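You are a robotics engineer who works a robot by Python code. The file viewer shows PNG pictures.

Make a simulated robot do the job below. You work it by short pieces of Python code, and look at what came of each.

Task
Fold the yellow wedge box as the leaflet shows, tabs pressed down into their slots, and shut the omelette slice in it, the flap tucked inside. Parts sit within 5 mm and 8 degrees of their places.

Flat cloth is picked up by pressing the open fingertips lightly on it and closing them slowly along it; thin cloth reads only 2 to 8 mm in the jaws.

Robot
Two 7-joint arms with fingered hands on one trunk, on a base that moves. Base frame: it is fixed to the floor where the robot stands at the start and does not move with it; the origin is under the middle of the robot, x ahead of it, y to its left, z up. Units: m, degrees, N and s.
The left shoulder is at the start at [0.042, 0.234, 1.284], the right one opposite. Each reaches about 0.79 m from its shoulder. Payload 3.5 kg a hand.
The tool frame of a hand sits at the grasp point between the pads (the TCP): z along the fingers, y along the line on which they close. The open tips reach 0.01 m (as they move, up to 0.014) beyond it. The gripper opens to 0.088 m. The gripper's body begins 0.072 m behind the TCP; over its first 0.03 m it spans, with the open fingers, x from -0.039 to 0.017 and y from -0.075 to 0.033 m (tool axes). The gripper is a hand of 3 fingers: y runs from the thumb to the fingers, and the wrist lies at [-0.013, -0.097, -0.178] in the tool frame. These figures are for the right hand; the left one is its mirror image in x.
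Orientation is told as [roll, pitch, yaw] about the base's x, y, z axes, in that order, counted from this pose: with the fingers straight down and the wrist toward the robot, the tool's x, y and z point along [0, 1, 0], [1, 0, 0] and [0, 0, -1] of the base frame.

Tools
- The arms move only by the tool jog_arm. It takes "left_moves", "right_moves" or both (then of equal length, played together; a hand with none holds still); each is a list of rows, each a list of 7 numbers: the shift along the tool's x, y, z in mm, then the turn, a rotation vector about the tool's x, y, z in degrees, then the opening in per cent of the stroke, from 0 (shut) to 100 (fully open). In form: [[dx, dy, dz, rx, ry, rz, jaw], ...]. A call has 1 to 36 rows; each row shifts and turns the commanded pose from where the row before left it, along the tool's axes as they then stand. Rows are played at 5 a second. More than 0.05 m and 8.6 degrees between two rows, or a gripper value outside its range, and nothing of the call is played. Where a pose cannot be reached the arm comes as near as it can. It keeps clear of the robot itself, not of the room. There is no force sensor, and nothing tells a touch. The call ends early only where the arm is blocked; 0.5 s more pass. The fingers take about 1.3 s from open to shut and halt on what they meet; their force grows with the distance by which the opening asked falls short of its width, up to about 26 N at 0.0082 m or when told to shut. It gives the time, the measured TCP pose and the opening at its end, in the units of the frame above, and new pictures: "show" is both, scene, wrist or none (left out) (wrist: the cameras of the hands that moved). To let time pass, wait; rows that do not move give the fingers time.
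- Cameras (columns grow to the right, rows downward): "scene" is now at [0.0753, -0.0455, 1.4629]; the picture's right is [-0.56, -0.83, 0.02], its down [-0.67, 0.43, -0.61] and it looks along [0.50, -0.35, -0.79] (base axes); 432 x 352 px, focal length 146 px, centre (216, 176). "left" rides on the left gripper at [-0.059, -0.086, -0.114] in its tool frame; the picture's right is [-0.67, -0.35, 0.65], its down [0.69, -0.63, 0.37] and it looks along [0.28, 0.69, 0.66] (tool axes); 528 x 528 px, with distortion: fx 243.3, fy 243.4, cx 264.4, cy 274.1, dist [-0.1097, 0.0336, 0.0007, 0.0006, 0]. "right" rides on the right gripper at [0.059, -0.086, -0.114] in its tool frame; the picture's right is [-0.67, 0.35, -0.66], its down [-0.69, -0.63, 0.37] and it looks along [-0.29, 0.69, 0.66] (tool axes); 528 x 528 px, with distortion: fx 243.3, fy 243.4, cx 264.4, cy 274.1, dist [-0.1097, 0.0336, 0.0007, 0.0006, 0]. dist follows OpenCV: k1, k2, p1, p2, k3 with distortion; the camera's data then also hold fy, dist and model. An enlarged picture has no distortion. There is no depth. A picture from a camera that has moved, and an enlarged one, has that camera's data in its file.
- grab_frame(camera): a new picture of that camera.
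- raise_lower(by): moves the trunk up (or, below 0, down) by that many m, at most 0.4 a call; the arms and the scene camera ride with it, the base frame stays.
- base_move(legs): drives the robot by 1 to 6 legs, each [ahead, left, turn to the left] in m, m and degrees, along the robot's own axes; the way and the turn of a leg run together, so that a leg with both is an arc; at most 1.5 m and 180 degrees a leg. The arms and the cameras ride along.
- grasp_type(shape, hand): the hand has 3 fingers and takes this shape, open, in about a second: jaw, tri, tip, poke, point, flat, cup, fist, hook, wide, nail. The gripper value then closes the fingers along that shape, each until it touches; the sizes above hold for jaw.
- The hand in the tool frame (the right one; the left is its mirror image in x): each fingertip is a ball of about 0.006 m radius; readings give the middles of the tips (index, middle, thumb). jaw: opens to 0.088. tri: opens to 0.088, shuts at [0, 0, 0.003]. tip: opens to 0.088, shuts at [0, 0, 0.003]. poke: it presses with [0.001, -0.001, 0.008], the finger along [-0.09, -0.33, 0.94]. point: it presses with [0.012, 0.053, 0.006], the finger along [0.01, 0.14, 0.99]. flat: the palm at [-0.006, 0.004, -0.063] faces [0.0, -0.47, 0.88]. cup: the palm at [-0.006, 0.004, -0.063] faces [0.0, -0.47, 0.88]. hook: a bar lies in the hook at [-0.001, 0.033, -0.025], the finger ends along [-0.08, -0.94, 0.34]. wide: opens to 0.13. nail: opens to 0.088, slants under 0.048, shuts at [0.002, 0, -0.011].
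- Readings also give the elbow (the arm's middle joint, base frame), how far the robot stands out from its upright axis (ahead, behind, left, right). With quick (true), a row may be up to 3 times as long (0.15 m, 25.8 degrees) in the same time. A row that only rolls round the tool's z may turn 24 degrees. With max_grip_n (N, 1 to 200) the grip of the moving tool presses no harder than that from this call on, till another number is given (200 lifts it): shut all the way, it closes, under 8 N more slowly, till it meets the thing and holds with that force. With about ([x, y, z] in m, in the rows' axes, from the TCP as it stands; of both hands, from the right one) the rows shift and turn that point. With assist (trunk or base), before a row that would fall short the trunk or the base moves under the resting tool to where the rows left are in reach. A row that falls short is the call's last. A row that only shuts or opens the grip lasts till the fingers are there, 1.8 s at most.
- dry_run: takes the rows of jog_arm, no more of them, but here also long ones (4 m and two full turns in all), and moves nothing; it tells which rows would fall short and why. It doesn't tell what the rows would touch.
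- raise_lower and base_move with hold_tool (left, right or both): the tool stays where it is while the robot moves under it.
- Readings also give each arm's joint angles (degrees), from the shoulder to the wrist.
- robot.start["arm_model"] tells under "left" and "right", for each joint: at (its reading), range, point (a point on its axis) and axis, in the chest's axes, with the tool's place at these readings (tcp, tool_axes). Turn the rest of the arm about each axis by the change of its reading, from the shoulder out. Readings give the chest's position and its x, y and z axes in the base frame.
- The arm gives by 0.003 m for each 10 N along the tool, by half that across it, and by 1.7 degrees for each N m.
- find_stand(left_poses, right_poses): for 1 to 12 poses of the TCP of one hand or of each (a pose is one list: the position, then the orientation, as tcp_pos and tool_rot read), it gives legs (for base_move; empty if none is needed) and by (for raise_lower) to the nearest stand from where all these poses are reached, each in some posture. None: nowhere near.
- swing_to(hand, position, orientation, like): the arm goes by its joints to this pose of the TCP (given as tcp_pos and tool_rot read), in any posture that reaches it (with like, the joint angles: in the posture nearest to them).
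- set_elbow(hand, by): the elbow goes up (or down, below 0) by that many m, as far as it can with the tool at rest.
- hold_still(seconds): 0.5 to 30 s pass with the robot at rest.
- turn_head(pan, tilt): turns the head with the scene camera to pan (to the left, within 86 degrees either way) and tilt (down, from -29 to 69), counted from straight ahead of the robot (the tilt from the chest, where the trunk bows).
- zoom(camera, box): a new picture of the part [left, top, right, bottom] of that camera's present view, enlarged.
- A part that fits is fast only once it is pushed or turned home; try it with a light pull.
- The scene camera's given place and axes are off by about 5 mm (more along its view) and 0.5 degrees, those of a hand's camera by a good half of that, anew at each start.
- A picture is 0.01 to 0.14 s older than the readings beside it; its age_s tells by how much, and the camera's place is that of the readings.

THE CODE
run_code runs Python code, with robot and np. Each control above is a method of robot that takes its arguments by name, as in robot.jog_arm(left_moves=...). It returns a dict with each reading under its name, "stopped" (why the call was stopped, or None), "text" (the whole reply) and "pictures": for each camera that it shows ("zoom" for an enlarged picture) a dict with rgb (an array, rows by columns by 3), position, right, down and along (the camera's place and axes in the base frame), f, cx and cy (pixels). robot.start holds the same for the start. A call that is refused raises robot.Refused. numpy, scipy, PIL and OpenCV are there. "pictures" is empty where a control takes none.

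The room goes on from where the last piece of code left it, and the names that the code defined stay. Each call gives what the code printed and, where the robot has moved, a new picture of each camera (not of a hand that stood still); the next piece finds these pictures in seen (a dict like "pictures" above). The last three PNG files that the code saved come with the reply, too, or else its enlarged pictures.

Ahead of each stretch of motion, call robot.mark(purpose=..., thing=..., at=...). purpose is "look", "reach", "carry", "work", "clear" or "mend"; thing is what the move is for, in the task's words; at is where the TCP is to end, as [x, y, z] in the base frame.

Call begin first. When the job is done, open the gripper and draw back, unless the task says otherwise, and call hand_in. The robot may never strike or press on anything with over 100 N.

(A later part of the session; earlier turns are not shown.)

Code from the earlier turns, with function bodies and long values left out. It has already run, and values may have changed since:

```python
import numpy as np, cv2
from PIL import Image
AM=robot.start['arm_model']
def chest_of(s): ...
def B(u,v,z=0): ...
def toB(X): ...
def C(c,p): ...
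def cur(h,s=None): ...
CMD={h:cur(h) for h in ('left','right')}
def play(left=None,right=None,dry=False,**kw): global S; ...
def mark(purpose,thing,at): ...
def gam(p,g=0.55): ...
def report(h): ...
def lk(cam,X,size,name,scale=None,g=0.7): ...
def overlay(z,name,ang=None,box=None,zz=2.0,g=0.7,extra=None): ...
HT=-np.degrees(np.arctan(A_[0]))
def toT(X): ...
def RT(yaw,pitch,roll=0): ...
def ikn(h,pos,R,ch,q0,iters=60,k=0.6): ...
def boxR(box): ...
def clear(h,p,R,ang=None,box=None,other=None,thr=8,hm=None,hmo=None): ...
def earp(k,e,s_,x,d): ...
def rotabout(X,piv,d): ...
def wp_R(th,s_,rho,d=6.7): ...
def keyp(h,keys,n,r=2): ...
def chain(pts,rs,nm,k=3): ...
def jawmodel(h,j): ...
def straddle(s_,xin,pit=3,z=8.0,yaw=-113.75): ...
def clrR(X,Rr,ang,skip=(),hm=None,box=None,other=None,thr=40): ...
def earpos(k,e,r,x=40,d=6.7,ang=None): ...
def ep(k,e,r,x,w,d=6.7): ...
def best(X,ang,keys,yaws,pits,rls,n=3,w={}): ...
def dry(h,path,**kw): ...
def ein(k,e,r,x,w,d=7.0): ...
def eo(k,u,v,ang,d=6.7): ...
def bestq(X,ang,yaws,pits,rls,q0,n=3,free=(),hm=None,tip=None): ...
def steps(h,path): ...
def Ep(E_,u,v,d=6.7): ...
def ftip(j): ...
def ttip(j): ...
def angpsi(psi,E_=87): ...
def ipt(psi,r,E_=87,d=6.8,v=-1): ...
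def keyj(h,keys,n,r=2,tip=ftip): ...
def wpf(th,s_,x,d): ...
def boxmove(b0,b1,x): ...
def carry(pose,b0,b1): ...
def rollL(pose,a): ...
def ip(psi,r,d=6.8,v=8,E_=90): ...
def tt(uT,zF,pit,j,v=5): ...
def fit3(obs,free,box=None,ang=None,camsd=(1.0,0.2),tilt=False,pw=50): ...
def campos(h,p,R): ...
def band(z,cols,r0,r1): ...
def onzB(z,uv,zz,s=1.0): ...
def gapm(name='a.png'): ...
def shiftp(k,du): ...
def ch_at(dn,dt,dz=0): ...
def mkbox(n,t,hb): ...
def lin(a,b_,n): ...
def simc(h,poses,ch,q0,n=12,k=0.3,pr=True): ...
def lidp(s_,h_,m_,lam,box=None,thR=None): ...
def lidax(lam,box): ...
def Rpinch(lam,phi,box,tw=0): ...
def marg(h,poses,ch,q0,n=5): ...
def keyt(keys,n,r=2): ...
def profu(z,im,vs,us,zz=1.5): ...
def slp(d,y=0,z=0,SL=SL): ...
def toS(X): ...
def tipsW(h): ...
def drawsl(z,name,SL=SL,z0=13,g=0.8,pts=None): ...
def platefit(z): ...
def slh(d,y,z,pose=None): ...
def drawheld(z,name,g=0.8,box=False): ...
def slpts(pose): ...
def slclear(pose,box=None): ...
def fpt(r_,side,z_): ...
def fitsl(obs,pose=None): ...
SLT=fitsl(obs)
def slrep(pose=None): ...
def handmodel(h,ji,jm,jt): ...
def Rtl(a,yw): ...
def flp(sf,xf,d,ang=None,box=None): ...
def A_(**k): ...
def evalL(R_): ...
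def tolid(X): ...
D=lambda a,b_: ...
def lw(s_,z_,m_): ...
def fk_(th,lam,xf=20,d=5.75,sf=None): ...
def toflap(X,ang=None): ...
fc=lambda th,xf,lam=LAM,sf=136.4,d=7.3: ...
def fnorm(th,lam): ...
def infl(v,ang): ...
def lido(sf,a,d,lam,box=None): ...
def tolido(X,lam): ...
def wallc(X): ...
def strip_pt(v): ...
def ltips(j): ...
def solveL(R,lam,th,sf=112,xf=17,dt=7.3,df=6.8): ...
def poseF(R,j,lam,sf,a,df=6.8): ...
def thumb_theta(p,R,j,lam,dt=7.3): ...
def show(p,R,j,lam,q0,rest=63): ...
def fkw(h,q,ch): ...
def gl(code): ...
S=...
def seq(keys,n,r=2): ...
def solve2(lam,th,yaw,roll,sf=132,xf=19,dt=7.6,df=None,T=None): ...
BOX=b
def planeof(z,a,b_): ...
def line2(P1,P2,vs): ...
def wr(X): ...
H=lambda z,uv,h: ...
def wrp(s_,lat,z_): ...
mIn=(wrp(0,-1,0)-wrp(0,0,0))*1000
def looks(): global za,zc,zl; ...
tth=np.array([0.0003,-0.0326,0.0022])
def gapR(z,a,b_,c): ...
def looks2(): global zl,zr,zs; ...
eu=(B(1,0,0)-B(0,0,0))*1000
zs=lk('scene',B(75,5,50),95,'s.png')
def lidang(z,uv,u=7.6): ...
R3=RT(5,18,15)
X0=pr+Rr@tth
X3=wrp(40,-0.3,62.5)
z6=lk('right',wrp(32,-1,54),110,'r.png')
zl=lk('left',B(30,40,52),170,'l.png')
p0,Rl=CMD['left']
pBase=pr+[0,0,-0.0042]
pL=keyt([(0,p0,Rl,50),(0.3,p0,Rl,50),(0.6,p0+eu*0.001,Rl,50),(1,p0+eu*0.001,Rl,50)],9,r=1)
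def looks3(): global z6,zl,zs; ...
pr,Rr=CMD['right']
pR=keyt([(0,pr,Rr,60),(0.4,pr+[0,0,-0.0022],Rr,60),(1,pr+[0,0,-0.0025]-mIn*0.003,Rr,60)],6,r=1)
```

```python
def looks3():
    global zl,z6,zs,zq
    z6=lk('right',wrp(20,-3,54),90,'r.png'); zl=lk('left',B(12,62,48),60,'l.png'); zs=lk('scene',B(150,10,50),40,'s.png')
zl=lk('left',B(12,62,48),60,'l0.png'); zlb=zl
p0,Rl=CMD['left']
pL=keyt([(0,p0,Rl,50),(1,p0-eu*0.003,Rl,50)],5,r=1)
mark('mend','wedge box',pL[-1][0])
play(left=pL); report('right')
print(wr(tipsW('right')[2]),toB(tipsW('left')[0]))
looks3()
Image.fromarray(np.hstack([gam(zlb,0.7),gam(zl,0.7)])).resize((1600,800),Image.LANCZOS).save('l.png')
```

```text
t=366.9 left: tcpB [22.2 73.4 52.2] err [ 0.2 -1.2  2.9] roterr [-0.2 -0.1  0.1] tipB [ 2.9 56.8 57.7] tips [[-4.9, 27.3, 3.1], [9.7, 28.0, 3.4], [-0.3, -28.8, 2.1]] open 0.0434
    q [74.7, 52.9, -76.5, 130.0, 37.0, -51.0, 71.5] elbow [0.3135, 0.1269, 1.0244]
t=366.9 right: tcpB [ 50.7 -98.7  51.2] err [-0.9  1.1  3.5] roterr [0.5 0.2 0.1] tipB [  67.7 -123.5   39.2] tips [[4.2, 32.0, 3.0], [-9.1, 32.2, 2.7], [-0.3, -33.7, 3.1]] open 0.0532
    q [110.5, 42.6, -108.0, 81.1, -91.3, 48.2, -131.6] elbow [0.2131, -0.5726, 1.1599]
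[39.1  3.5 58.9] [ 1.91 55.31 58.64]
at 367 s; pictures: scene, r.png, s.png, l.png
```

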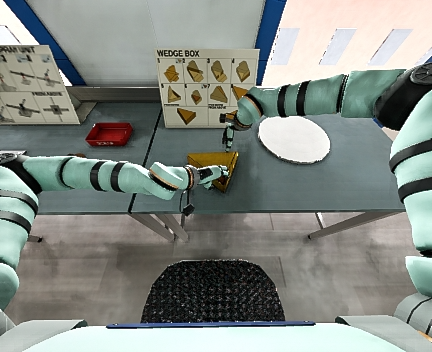

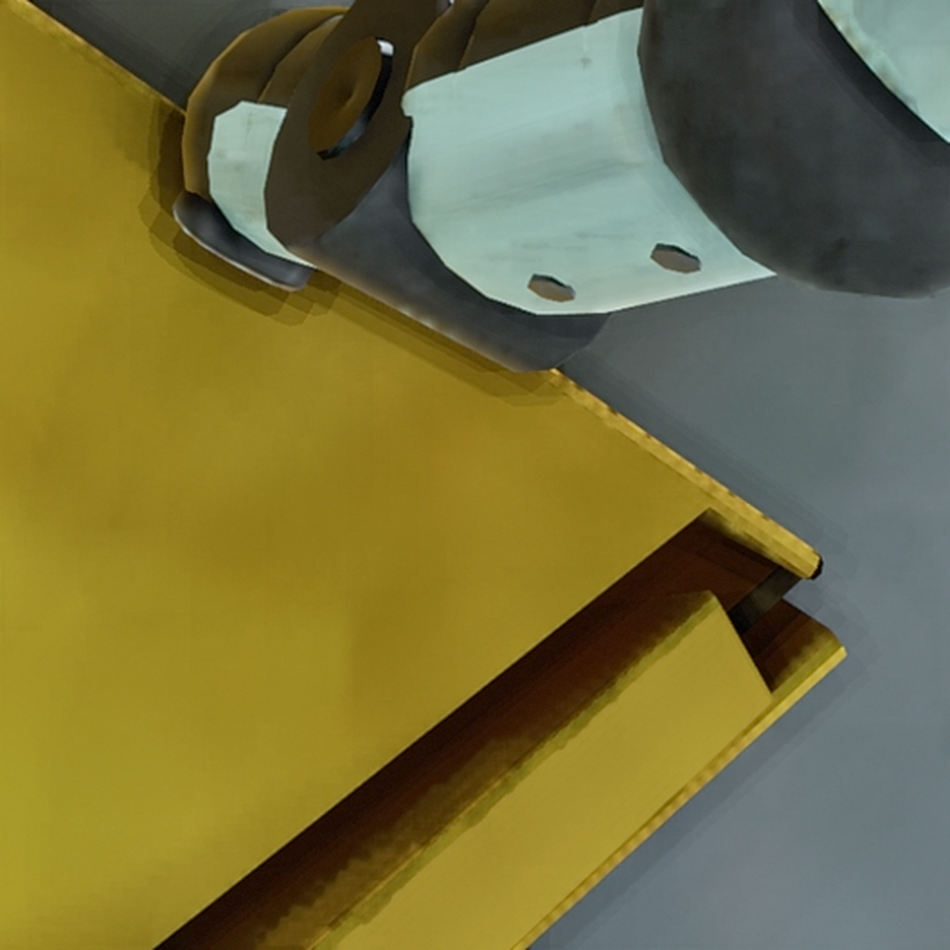

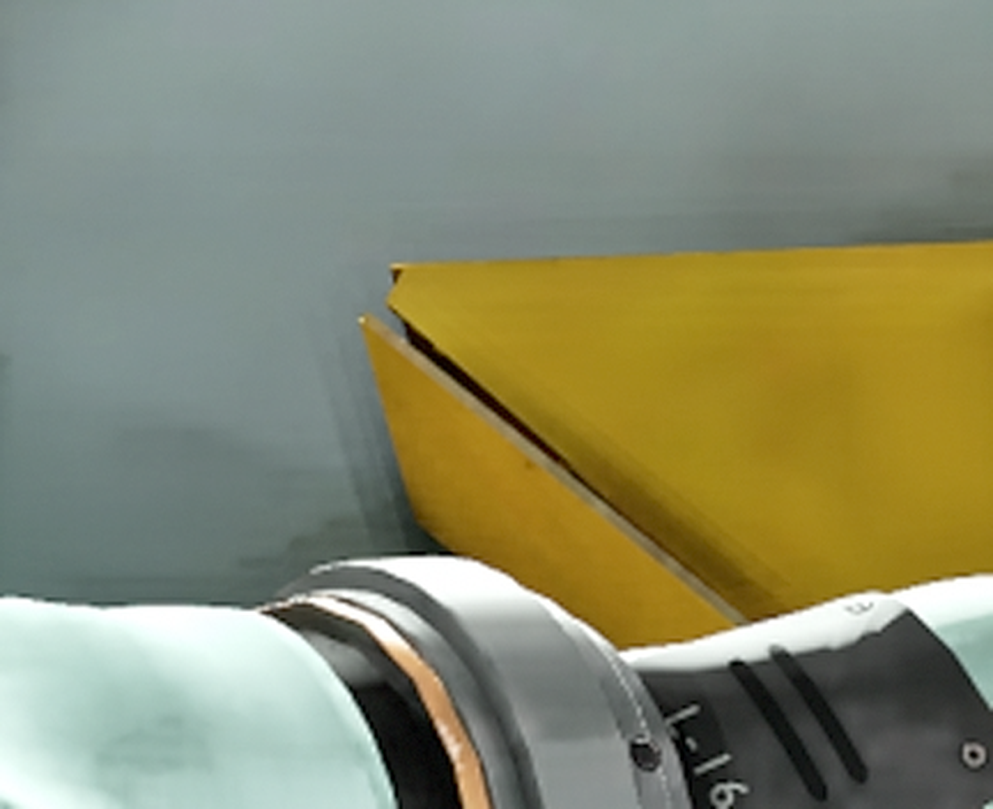

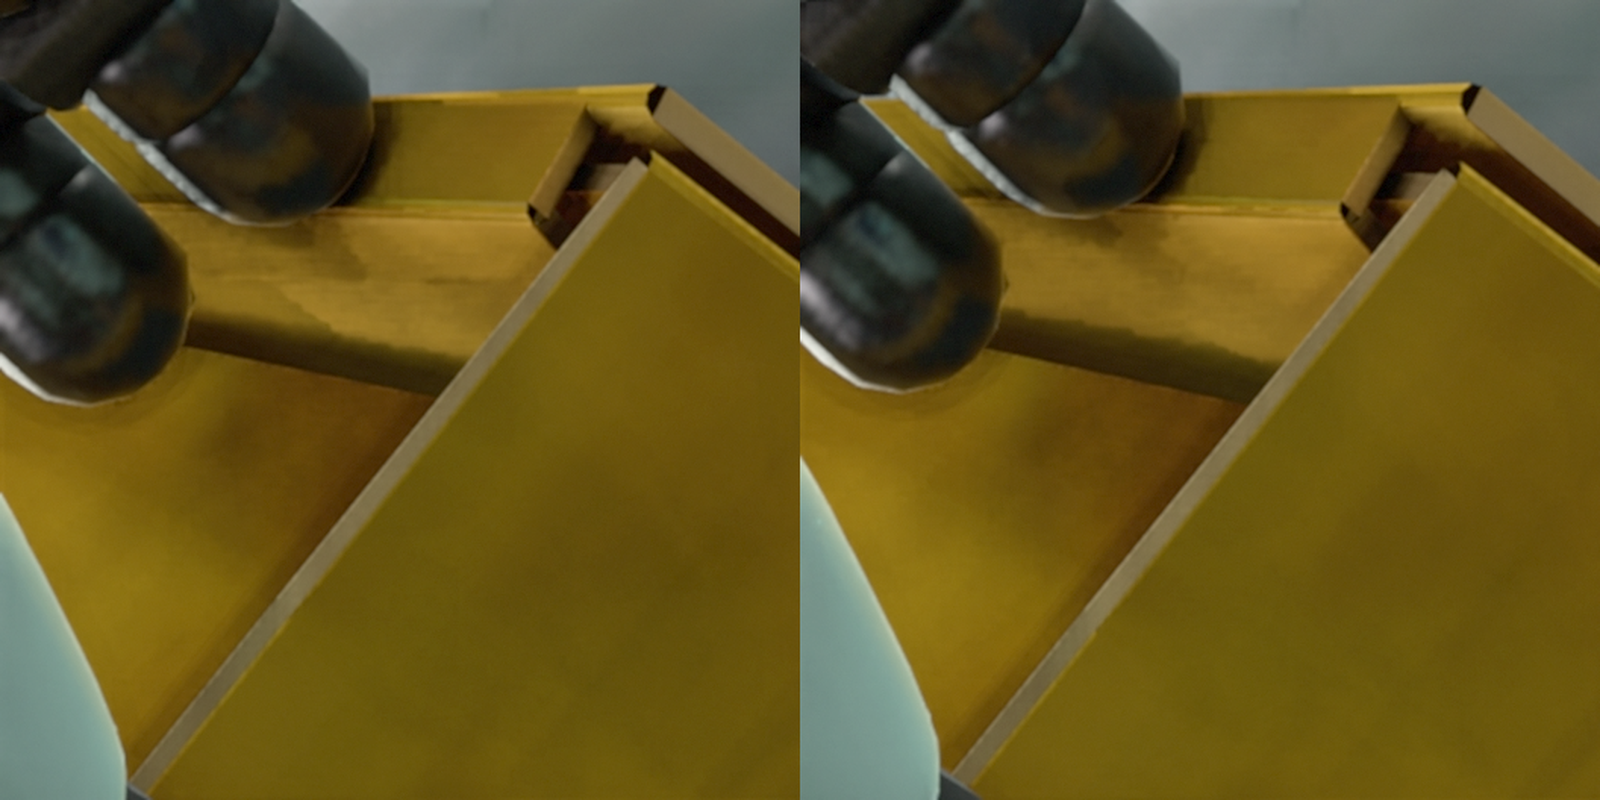

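```python
z6b=z6; zlb=zl; zsb=zs
pr,Rr=CMD['right']; p0,Rl=CMD['left']
pR=keyt([(0,pr,Rr,60),(0.35,pr+[0,0,-0.002],Rr,60),(1,pr+[0,0,-0.0025]-mIn*0.0035,Rr,60)],6,r=1)
pL=keyt([(0,p0,Rl,50),(0.35,p0+[0,0,-0.0007],Rl,50),(1,p0+[0,0,-0.0007]+mIn*0.001,Rl,50)],6,r=1)
mark('mend','lid',pR[-1][0])
play(left=pL,right=pR)
print(wr(tipsW('right')[2]),toB(tipsW('left')[0]))
looks3()
def pair(a,b_,name): 
    A,Bq=gam(a,0.7),gam(b_,0.7); Image.fromarray(np.hstack([A,Bq])).resize((1600,int(800*A.shape[0]/A.shape[1])),Image.LANCZOS).save(name)
pair(z6b,z6,'r.png'); pair(zlb,zl,'l.png'); pair(zsb,zs,'s.png')
```

```text
t=368.7 left: tcpB [22.2 73.3 52. ] err [ 0.7 -2.2  3.4] roterr [-0.5 -0.1  0.1] tipB [ 2.3 55.8 57.2] tips [[-4.8, 28.2, 3.9], [9.7, 28.0, 3.4], [-0.3, -28.8, 2.1]] open 0.0434
    q [74.4, 52.9, -76.3, 130.4, 36.7, -51.2, 71.7] elbow [0.3146, 0.127, 1.0243]
t=368.7 right: tcpB [  52.4 -104.    43.6] err [-0.6 -0.9 -1.6] roterr [ 0.3 -0.   0. ] tipB [  69.4 -128.8   31.8] tips [[4.2, 32.0, 3.0], [-9.1, 32.2, 2.7], [0.0, -20.9, 1.5]] open 0.0449
    q [109.8, 42.0, -108.0, 79.8, -91.4, 47.8, -132.1] elbow [0.2173, -0.5713, 1.1584]
[38.8 21.6 48.7] [ 1.38 54.31 58.16]
at 369 s; pictures: scene, right, r.png, l.png, s.png
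```

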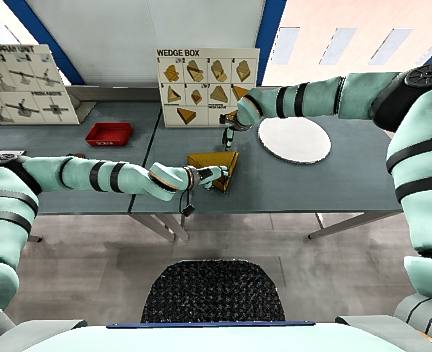

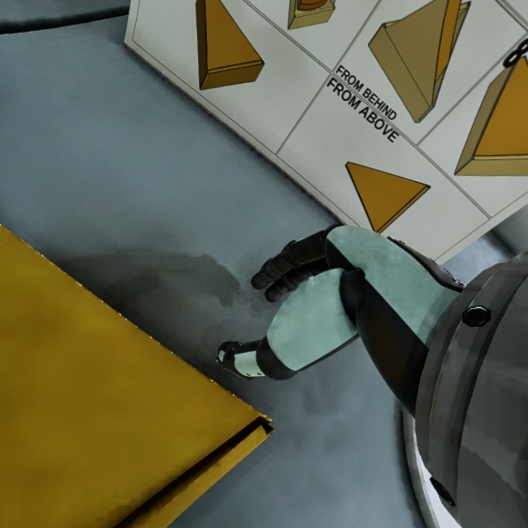

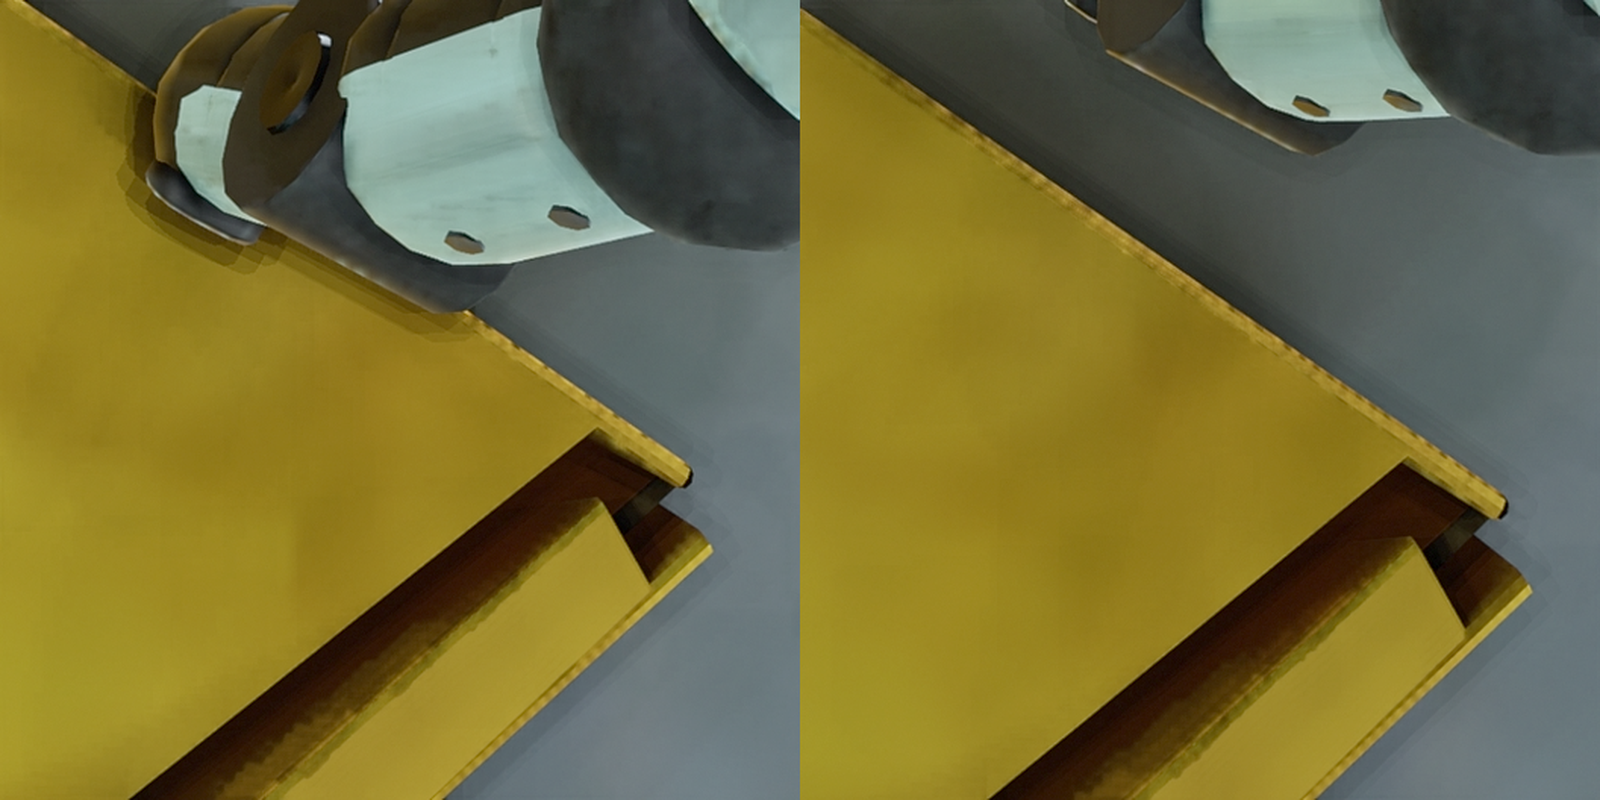

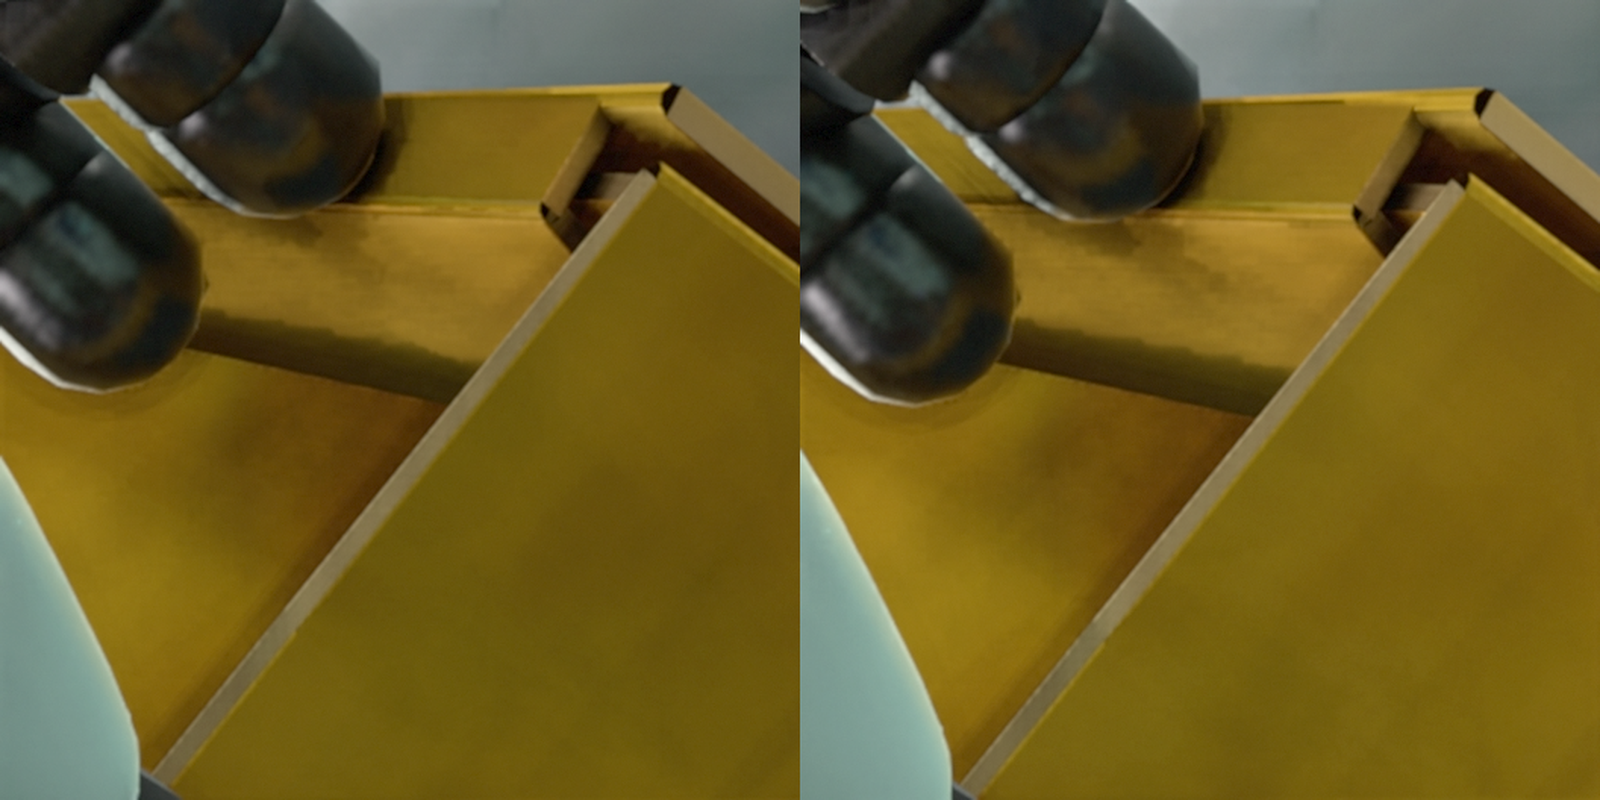

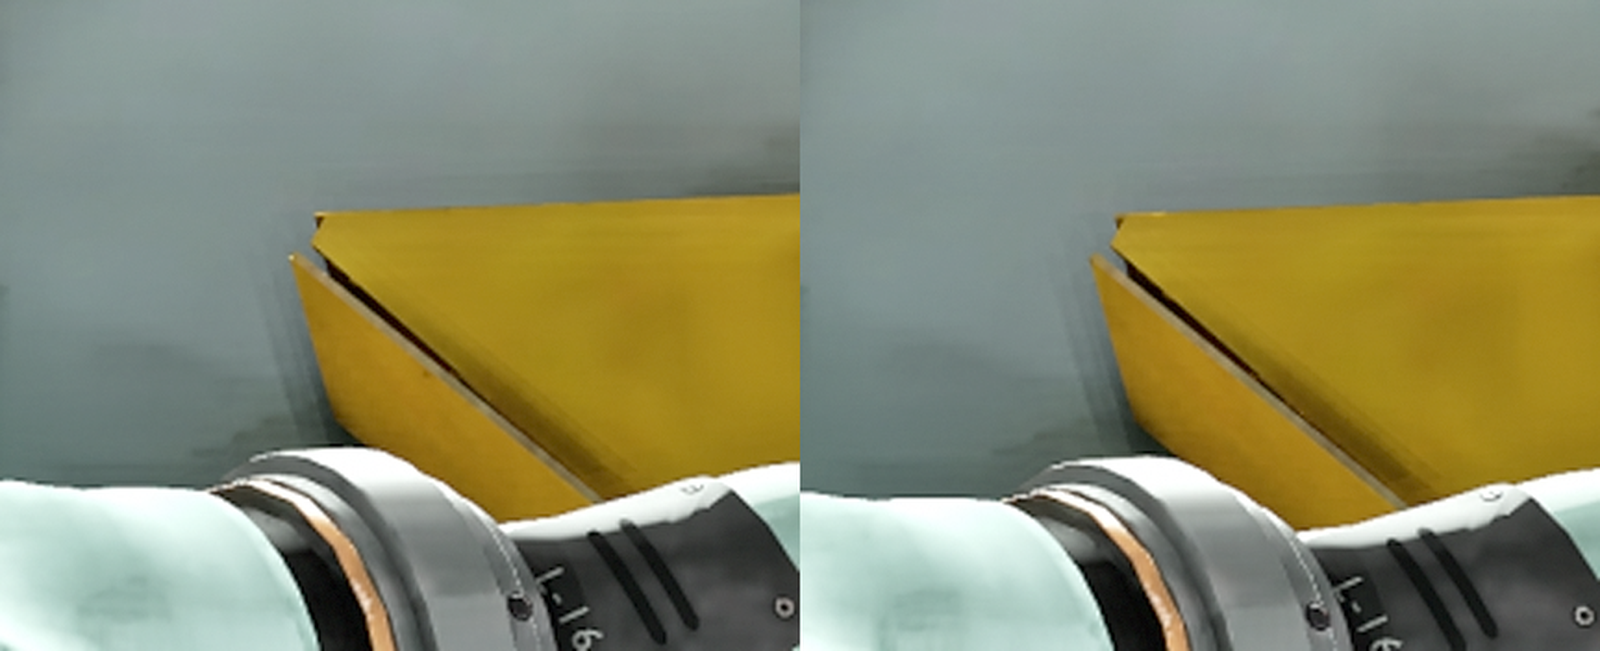

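```python
for nm_,bx in [('a.png',[0,90,140,205]),('b.png',[290,80,432,200]),('c.png',[0,30,110,120])]:
    z=robot.zoom(camera='scene',box=bx)['pictures']['zoom']; Image.fromarray(gam(z,0.8)).resize((1080,880),Image.LANCZOS).save(nm_)
```

```text
at 369 s; pictures: a.png, b.png, c.png
```

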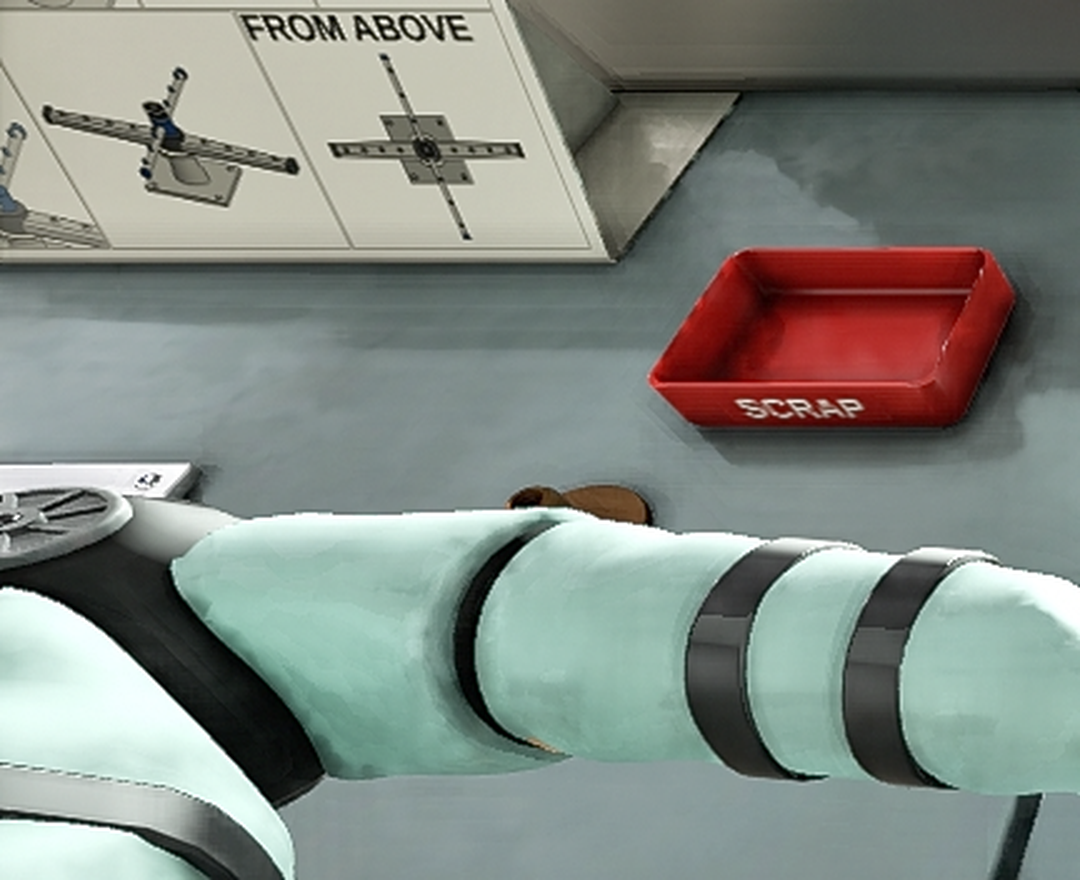

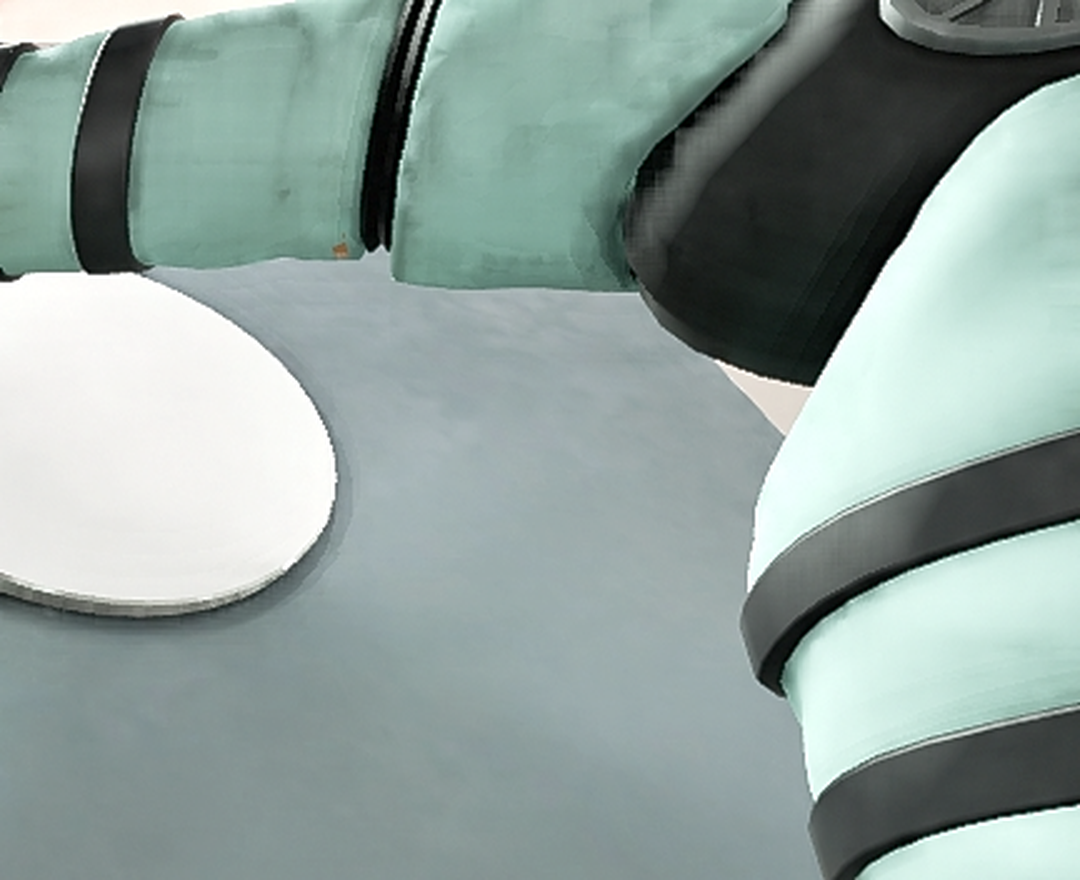

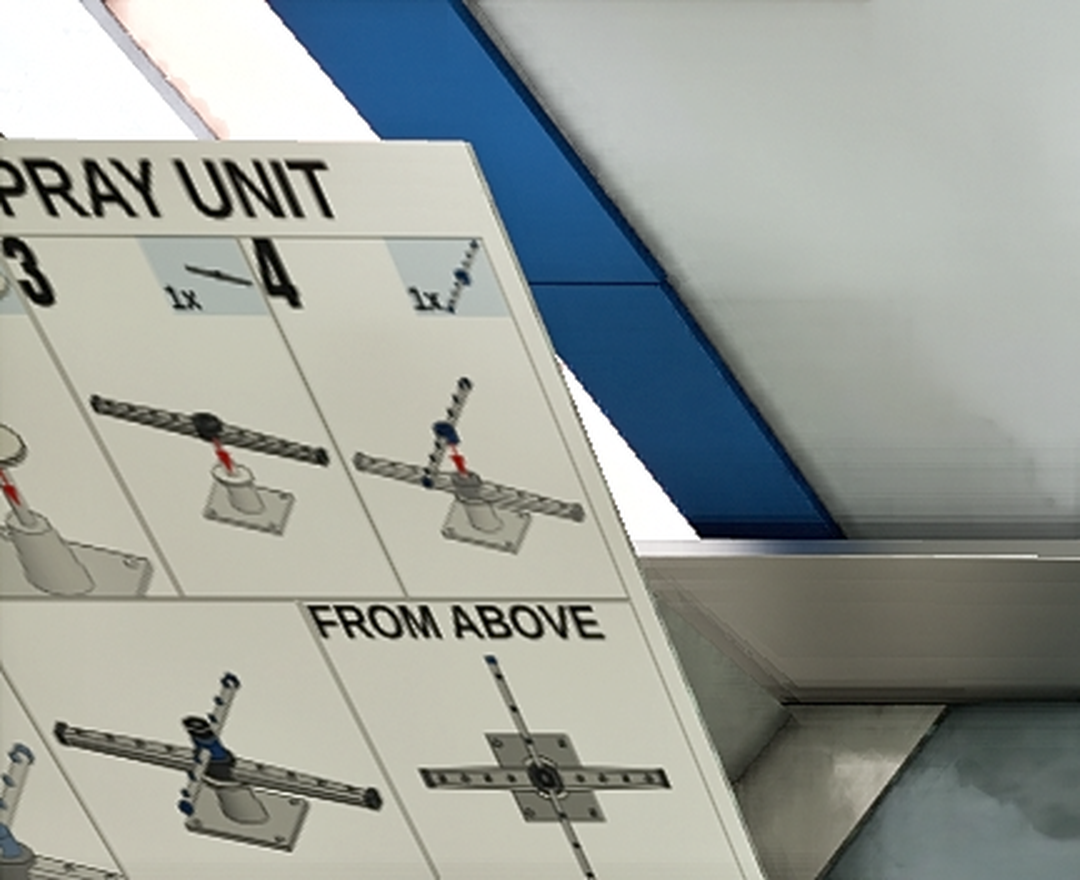

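```python
ch=chest_of(S); hd=BOX['h']-HT; print(hd)
def rot2(P,th):
    c,s_=np.cos(np.radians(th)),np.sin(np.radians(th)); return np.array([c*P[0]-s_*P[1],s_*P[0]+c*P[1]])
P1=np.array([-0.6,0.2]); P2=np.array([-3.4,53.6]); thE=np.degrees(np.arctan2(P2[1]-P1[1],P1[0]-P2[0]))
def boxpt(Q,th):
    "(u,z) of a box point when the box is rolled by th over its end wall"
    Q=np.array(Q,float)
    if th<=thE: return P1+rot2(Q-P1,th)
    return P1+rot2(P2-P1,thE)+rot2(Q-P2,th)
def rollof(th): return np.interp(th,[0,90,180],[-40,-15,0])
def gripp(th,G=(135,17)):
    g=np.array([G[0],G[1]-2.3*np.radians(th-(rollof(th)-rollof(0)))]); return boxpt(g,th)
def poseG(th,G=(135,17),v=0):
    u,z_=gripp(th,G); R_=RT(hd-90,0,rollof(th)); return B(u,v,z_)-R_@np.array([0,0,0.003]),R_
print(thE)
q=np.array([100,60,-95,115,50,-20,90.])
q,e,m=ikn('left',*poseG(0),ch,q); print(q.round(0),e,m)
ths=list(range(0,181,20))
print([(t_,toT(poseG(t_)[0]).round(0).tolist()) for t_ in ths])
simc('left',[poseG(t_) for t_ in ths],ch,q,n=5)
print(S['left_joint angles'],AM['left']['range'])
```

```text
70.08848385097473
86.99847567230084
[  96.   60. -107.  103.   58.   -4.   87.] 6.820032362837672e-12 39.56787483348748
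[(0, [190.0, -148.0, 19.0]), (20, [185.0, -161.0, 64.0]), (40, [176.0, -187.0, 102.0]), (60, [162.0, -224.0, 128.0]), (80, [147.0, -267.0, 139.0]), (100, [130.0, -312.0, 146.0]), (120, [113.0, -359.0, 143.0]), (140, [98.0, -402.0, 123.0]), (160, [85.0, -436.0, 90.0]), (180, [78.0, -457.0, 45.0])]
      [ 103.   61. -107.  109.   64.  -15.   91.] min margin 35 err 0.0 min|j6| 6 elbow [  6. 191. 348.]
      [ 110.   59. -104.  113.   69.  -28.   97.] min margin 31 err 0.0 min|j6| 18 elbow [ 10. 173. 375.]
      [ 116.   53. -102.  114.   73.  -39.  104.] min margin 30 err 0.0 min|j6| 30 elbow [ 21. 139. 398.]
      [ 120.   44. -100.  112.   77.  -49.  111.] min margin 30 err 0.0 min|j6| 42 elbow [ 31.  90. 414.]
      [124.  35. -99. 108.  83. -57. 115.] min margin 33 err 0.0 min|j6| 51 elbow [ 34.  36. 425.]
      [127.  25. -97. 101.  87. -63. 117.] min margin 37 err 0.0 min|j6| 58 elbow [ 32. -19. 424.]
      [127.  14. -96.  93.  89. -68. 119.] min margin 37 err 0.0 min|j6| 64 elbow [ 25. -72. 408.]
      [125.   4. -96.  84.  89. -71. 119.] min margin 27 err 0.0 min|j6| 69 elbow [  14. -117.  378.]
      [121.  -5. -98.  75.  88. -74. 118.] min margin 18 err 0.0 min|j6| 72 elbow [   2. -150.  340.]
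[74.4, 52.9, -76.3, 130.4, 36.7, -51.2, 71.7] [[-66.0, 170.0], [-23.0, 147.0], [-147.0, 147.0], [2.0, 144.0], [-164.0, 164.0], [-164.0, 164.0], [-172.0, 172.0]]
at 369 s; pictures: none, as the robot has not moved
```

```python
print({k:v for k,v in BOX.items()}, toT(BOX['O']), BOX['h']-HT)
report('left'); report('right')
zs_=lk('scene',B(80,0,30),0.30,'s_now.png')
zl_=lk('left',B(70,0,40),0.22,'l_now.png')
zr_=lk('right',B(70,0,40),0.22,'r_now.png')
```

```text
{'O': array([ 0.36, -0.36,  0.8 ]), 'h': np.float64(58.38123454827494), 't': (0, 0)} [ 143.29 -276.25   -0.  ] 70.08848385097473
t=368.7 left: tcpB [22.2 73.3 52. ] err [ 0.7 -2.2  3.4] roterr [-0.5 -0.1  0.1] tipB [ 2.3 55.8 57.2] tips [[-4.8, 28.2, 3.9], [9.7, 28.0, 3.4], [-0.3, -28.8, 2.1]] open 0.0434
    q [74.4, 52.9, -76.3, 130.4, 36.7, -51.2, 71.7] elbow [0.3146, 0.127, 1.0243]
t=368.7 right: tcpB [  52.4 -104.    43.6] err [-0.6 -0.9 -1.6] roterr [ 0.3 -0.   0. ] tipB [  69.4 -128.8   31.8] tips [[4.2, 32.0, 3.0], [-9.1, 32.2, 2.7], [0.0, -20.9, 1.5]] open 0.0449
    q [109.8, 42.0, -108.0, 79.8, -91.4, 47.8, -132.1] elbow [0.2173, -0.5713, 1.1584]
Traceback (most recent call last):
  File "code301", line 4, in <module>
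    zs_=lk('scene',B(80,0,30),0.30,'s_now.png')
  File "code21", line 18, in lk
    z=C(cam,rawzoom(cam,X,size)); scale=scale or (2.3 if cam=='scene' else 1.8); z['s']=scale
            ~~~~~~~^^^^^^^^^^^^
  File "code19", line 8, in rawzoom
    return Z(cam,[round(u-w),round(v-hh),round(u+w),round(v+hh)])
  File "code2", line 3, in Z
    return robot.zoom(camera=cam,box=box)['pictures']['zoom']
           ~~~~~~~~~~^^^^^^^^^^^^^^^^^^^^
Refused: the box must be [left, top, right, bottom]
at 369 s; pictures: none, as the robot has not moved
```

```python
zs_=lk('scene',B(80,0,30),110,'s_now.png')
zl_=lk('left',B(70,0,40),300,'l_now.png')
zr_=lk('right',B(70,0,40),300,'r_now.png')
```

```text
at 369 s; pictures: s_now.png, l_now.png, r_now.png
```

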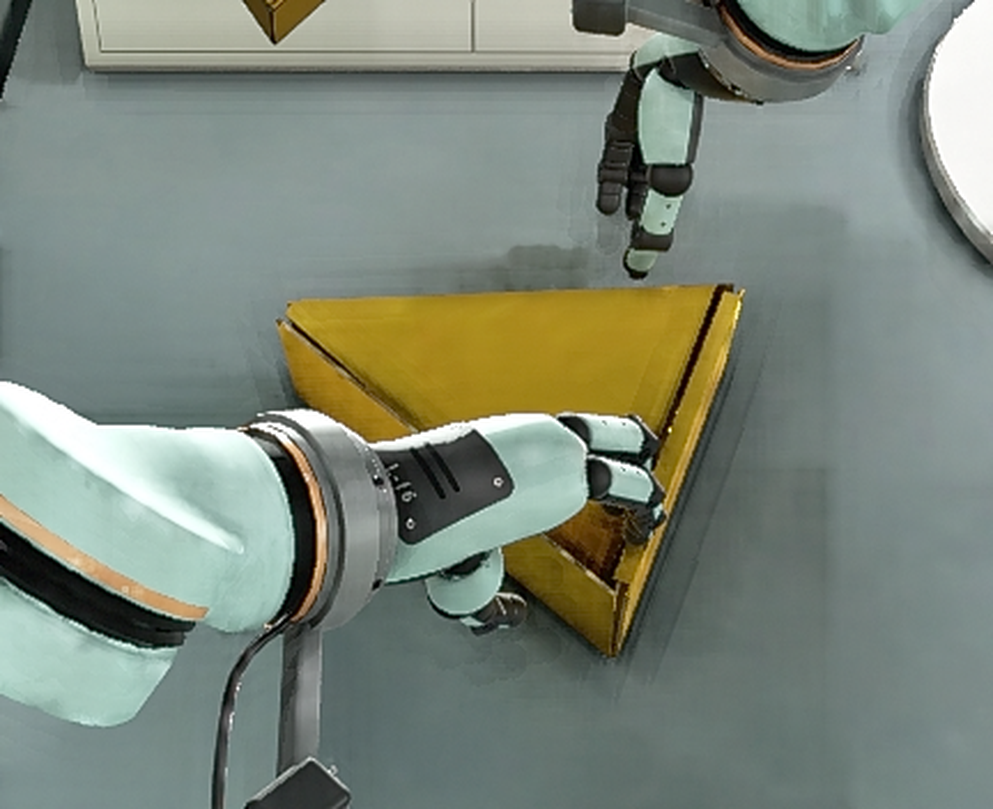

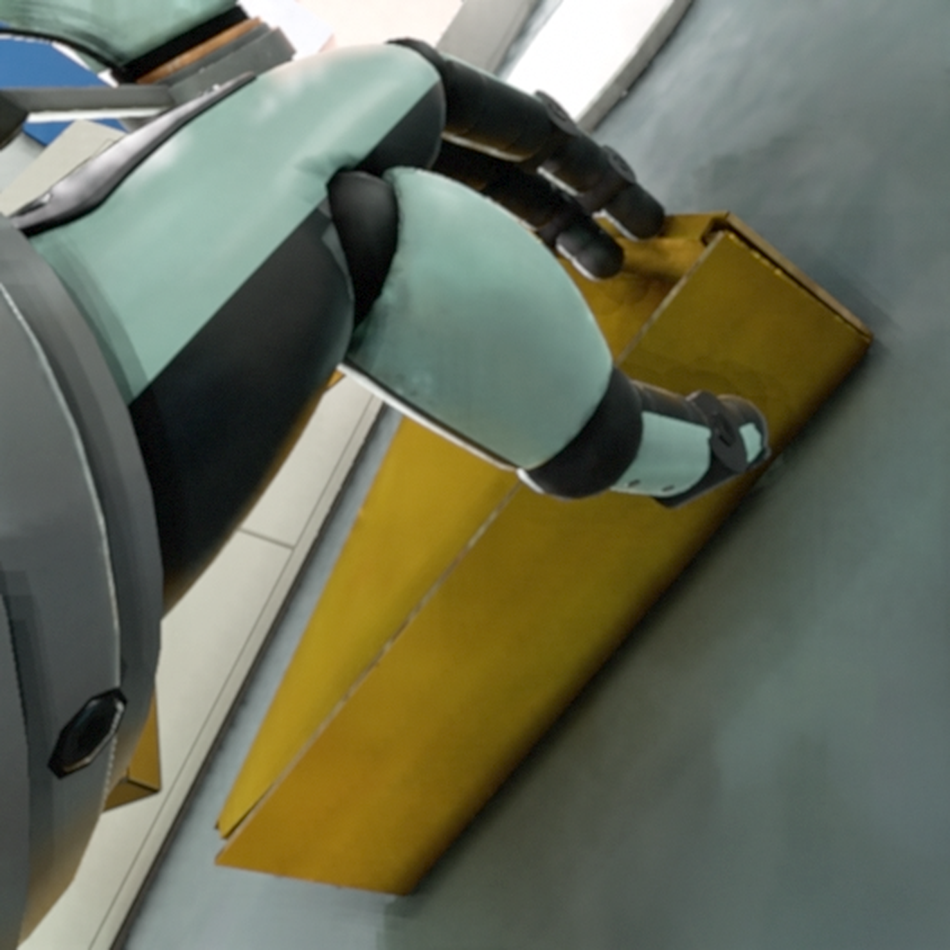

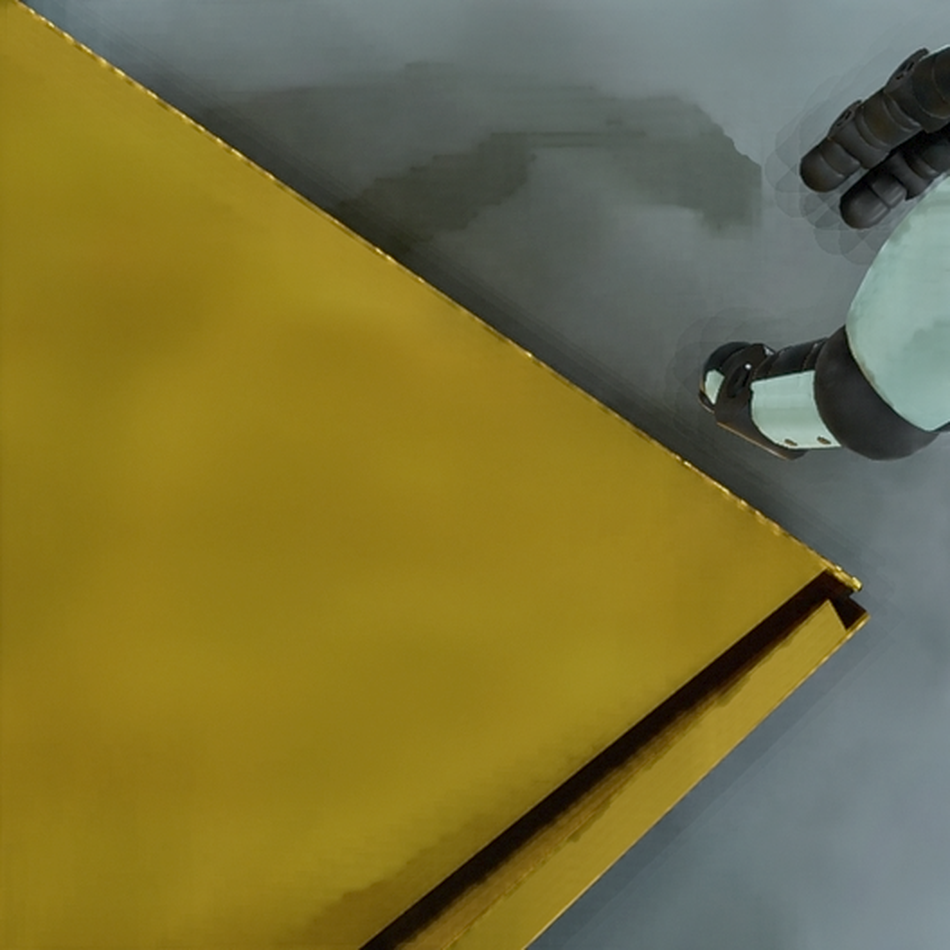

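```python
print(SLT)
def boxat(th):
    u,z_=boxpt((0,0),th); return dict(O=B(u,0,z_),h=BOX['h'],t=(0,-th))
chN=chest_of(S)
def rollof(th): return np.interp(th,[0,90,180],[-30,-15,0])
hm_=jawmodel('left',52)
for th in range(0,181,15):
    p,R=poseG(th); print(th,toT(p).round(0),clear('left',p,R,box=boxat(th),hm=hm_,thr=9))
print('tool z in B', (boxR(BOX).T@poseG(0)[1]).round(2))
pL0,RL0_=cur('left')
poses=[(pL0,RL0_),(pL0+[0,0,0.03],RL0_),(B(140,0,85),RT(hd-90,0,-30))]+[poseG(t) for t in (0,45,90,135,180,135,90,45,0)]
q=simc('left',poses,chN,S['left_joint angles'])
```

```text
{'tip': array([0.09, 0.  , 0.  ]), 'R': array([[ 0.95,  0.01, -0.32],
       [ 0.02, -1.  ,  0.01],
       [-0.32, -0.01, -0.95]])}
0 [ 190. -148.   20.] {'mtip-floor': 8.3, 'ttip-L': -0.2, 'thumb-L': 2.0, 'itip-R': -2.5, 'index-R': -0.0, 'mtip-R': 2.7, 'middle-R': 5.5, 'index-lid': 6.1, 'mtip-table': 6.5}
15 [ 187. -156.   54.] {'mtip-floor': 6.5, 'ttip-L': -0.1, 'thumb-L': 2.6, 'itip-R': -2.2, 'index-R': 0.6, 'mtip-R': 2.2, 'middle-R': 5.3, 'index-lid': 8.0}
30 [ 181. -173.   84.] {'mtip-floor': 4.8, 'ttip-L': -0.0, 'thumb-L': 3.1, 'itip-R': -1.9, 'index-R': 1.3, 'mtip-R': 1.6, 'middle-R': 5.0, 'palm-R': 8.9, 'index-lid': 8.8}
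45 [ 172. -196.  110.] {'mtip-floor': 3.4, 'middle-floor': 7.3, 'ttip-L': 0.0, 'thumb-L': 3.5, 'itip-R': -1.4, 'index-R': 1.9, 'mtip-R': 0.9, 'middle-R': 4.5}
60 [ 162. -224.  128.] {'mtip-floor': 2.2, 'middle-floor': 5.8, 'ttip-L': 0.1, 'thumb-L': 3.7, 'itip-R': -1.0, 'index-R': 2.5, 'mtip-R': 0.2, 'middle-R': 3.8}
75 [ 151. -256.  138.] {'mtip-floor': 1.3, 'middle-floor': 4.5, 'ttip-floor': 8.5, 'ttip-L': 0.1, 'thumb-L': 3.8, 'itip-R': -0.6, 'index-R': 3.0, 'mtip-R': -0.6, 'middle-R': 3.1}
90 [ 139. -289.  141.] {'mtip-floor': 0.5, 'middle-floor': 3.4, 'ttip-floor': 7.8, 'thumb-floor': 8.6, 'ttip-L': 0.1, 'thumb-L': 3.8, 'itip-R': -0.2, 'index-R': 3.4, 'mtip-R': -1.4, 'middle-R': 2.2}
105 [ 126. -324.  147.] {'mtip-floor': -0.0, 'middle-floor': 2.4, 'ttip-floor': 7.2, 'thumb-floor': 7.1, 'ttip-L': 0.1, 'thumb-L': 3.6, 'itip-R': 0.2, 'index-R': 3.6, 'mtip-R': -2.1, 'middle-R': 1.3}
120 [ 113. -359.  143.] {'mtip-floor': -0.2, 'middle-floor': 1.5, 'ttip-floor': 6.6, 'thumb-floor': 5.8, 'ttip-L': 0.0, 'thumb-L': 3.2, 'itip-R': 0.6, 'index-R': 3.7, 'mtip-R': -2.8, 'middle-R': 0.4}
135 [ 102. -391.  130.] {'index-floor': 8.1, 'mtip-floor': 0.2, 'middle-floor': 0.6, 'ttip-floor': 6.0, 'thumb-floor': 4.6, 'ttip-L': -0.0, 'thumb-L': 2.7, 'itip-R': 0.8, 'index-R': 3.7, 'mtip-R': -3.3, 'middle-R': -0.4}
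150 [  91. -420.  108.] {'itip-floor': 8.1, 'index-floor': 6.7, 'mtip-floor': 1.0, 'middle-floor': 0.0, 'ttip-floor': 5.5, 'thumb-floor': 3.6, 'ttip-L': -0.1, 'thumb-L': 2.2, 'itip-R': 1.0, 'index-R': 3.5, 'mtip-R': -3.7, 'middle-R': -1.2}
165 [  83. -442.   80.] {'itip-floor': 6.9, 'index-floor': 5.5, 'mtip-floor': 2.1, 'middle-floor': -0.2, 'ttip-floor': 5.0, 'thumb-floor': 2.7, 'ttip-L': -0.2, 'thumb-L': 1.5, 'itip-R': 1.1, 'index-R': 3.2, 'mtip-R': -4.0, 'middle-R': -1.9}
180 [  78. -457.   46.] {'itip-floor': 5.7, 'index-floor': 4.4, 'mtip-floor': 3.4, 'middle-floor': 0.1, 'ttip-floor': 4.5, 'thumb-floor': 1.9, 'ttip-L': -0.2, 'thumb-L': 0.8, 'itip-R': 1.1, 'index-R': 2.8, 'mtip-R': -4.1, 'middle-R': -2.4}
tool z in B [[ 0.87  0.   -0.5 ]
 [-0.   -1.    0.  ]
 [-0.5   0.   -0.87]]
      [ 78.  54. -75. 132.  43. -53.  72.] min margin 12 err 0.0 min|j6| 51 elbow [  5. 191. 241.]
      [ 83.  64. -75. 110.  82. -41.  73.] min margin 13 err 0.0 min|j6| 41 elbow [-14. 223. 284.]
      [ 75.  59. -76. 106.  72. -36.  74.] min margin 34 err 0.0 min|j6| 36 elbow [-13. 216. 241.]
      [ 90.  56. -74. 113.  77. -58.  91.] min margin 31 err 0.0 min|j6| 38 elbow [ 16. 183. 296.]
      [103.  39. -77. 110.  81. -76. 109.] min margin 30 err 0.0 min|j6| 60 elbow [ 52.  85. 331.]
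      [112.  17. -81.  95.  85. -86. 118.] min margin 35 err 0.0 min|j6| 77 elbow [ 50. -41. 343.]
      [110.  -4. -87.  75.  81. -87. 117.] min margin 19 err 0.0 min|j6| 86 elbow [  14. -135.  294.]
      [111.  16. -80.  95.  85. -86. 118.] min margin 21 err 0.0 min|j6| 86 elbow [ 50. -41. 340.]
      [101.  39. -75. 110.  81. -77. 108.] min margin 34 err 0.0 min|j6| 77 elbow [ 53.  85. 323.]
      [ 87.  55. -71. 113.  78. -60.  90.] min margin 30 err 0.0 min|j6| 60 elbow [ 15. 184. 284.]
      [ 72.  58. -71. 106.  73. -40.  72.] min margin 31 err 0.0 min|j6| 40 elbow [-17. 217. 228.]
at 369 s; pictures: none, as the robot has not moved
```

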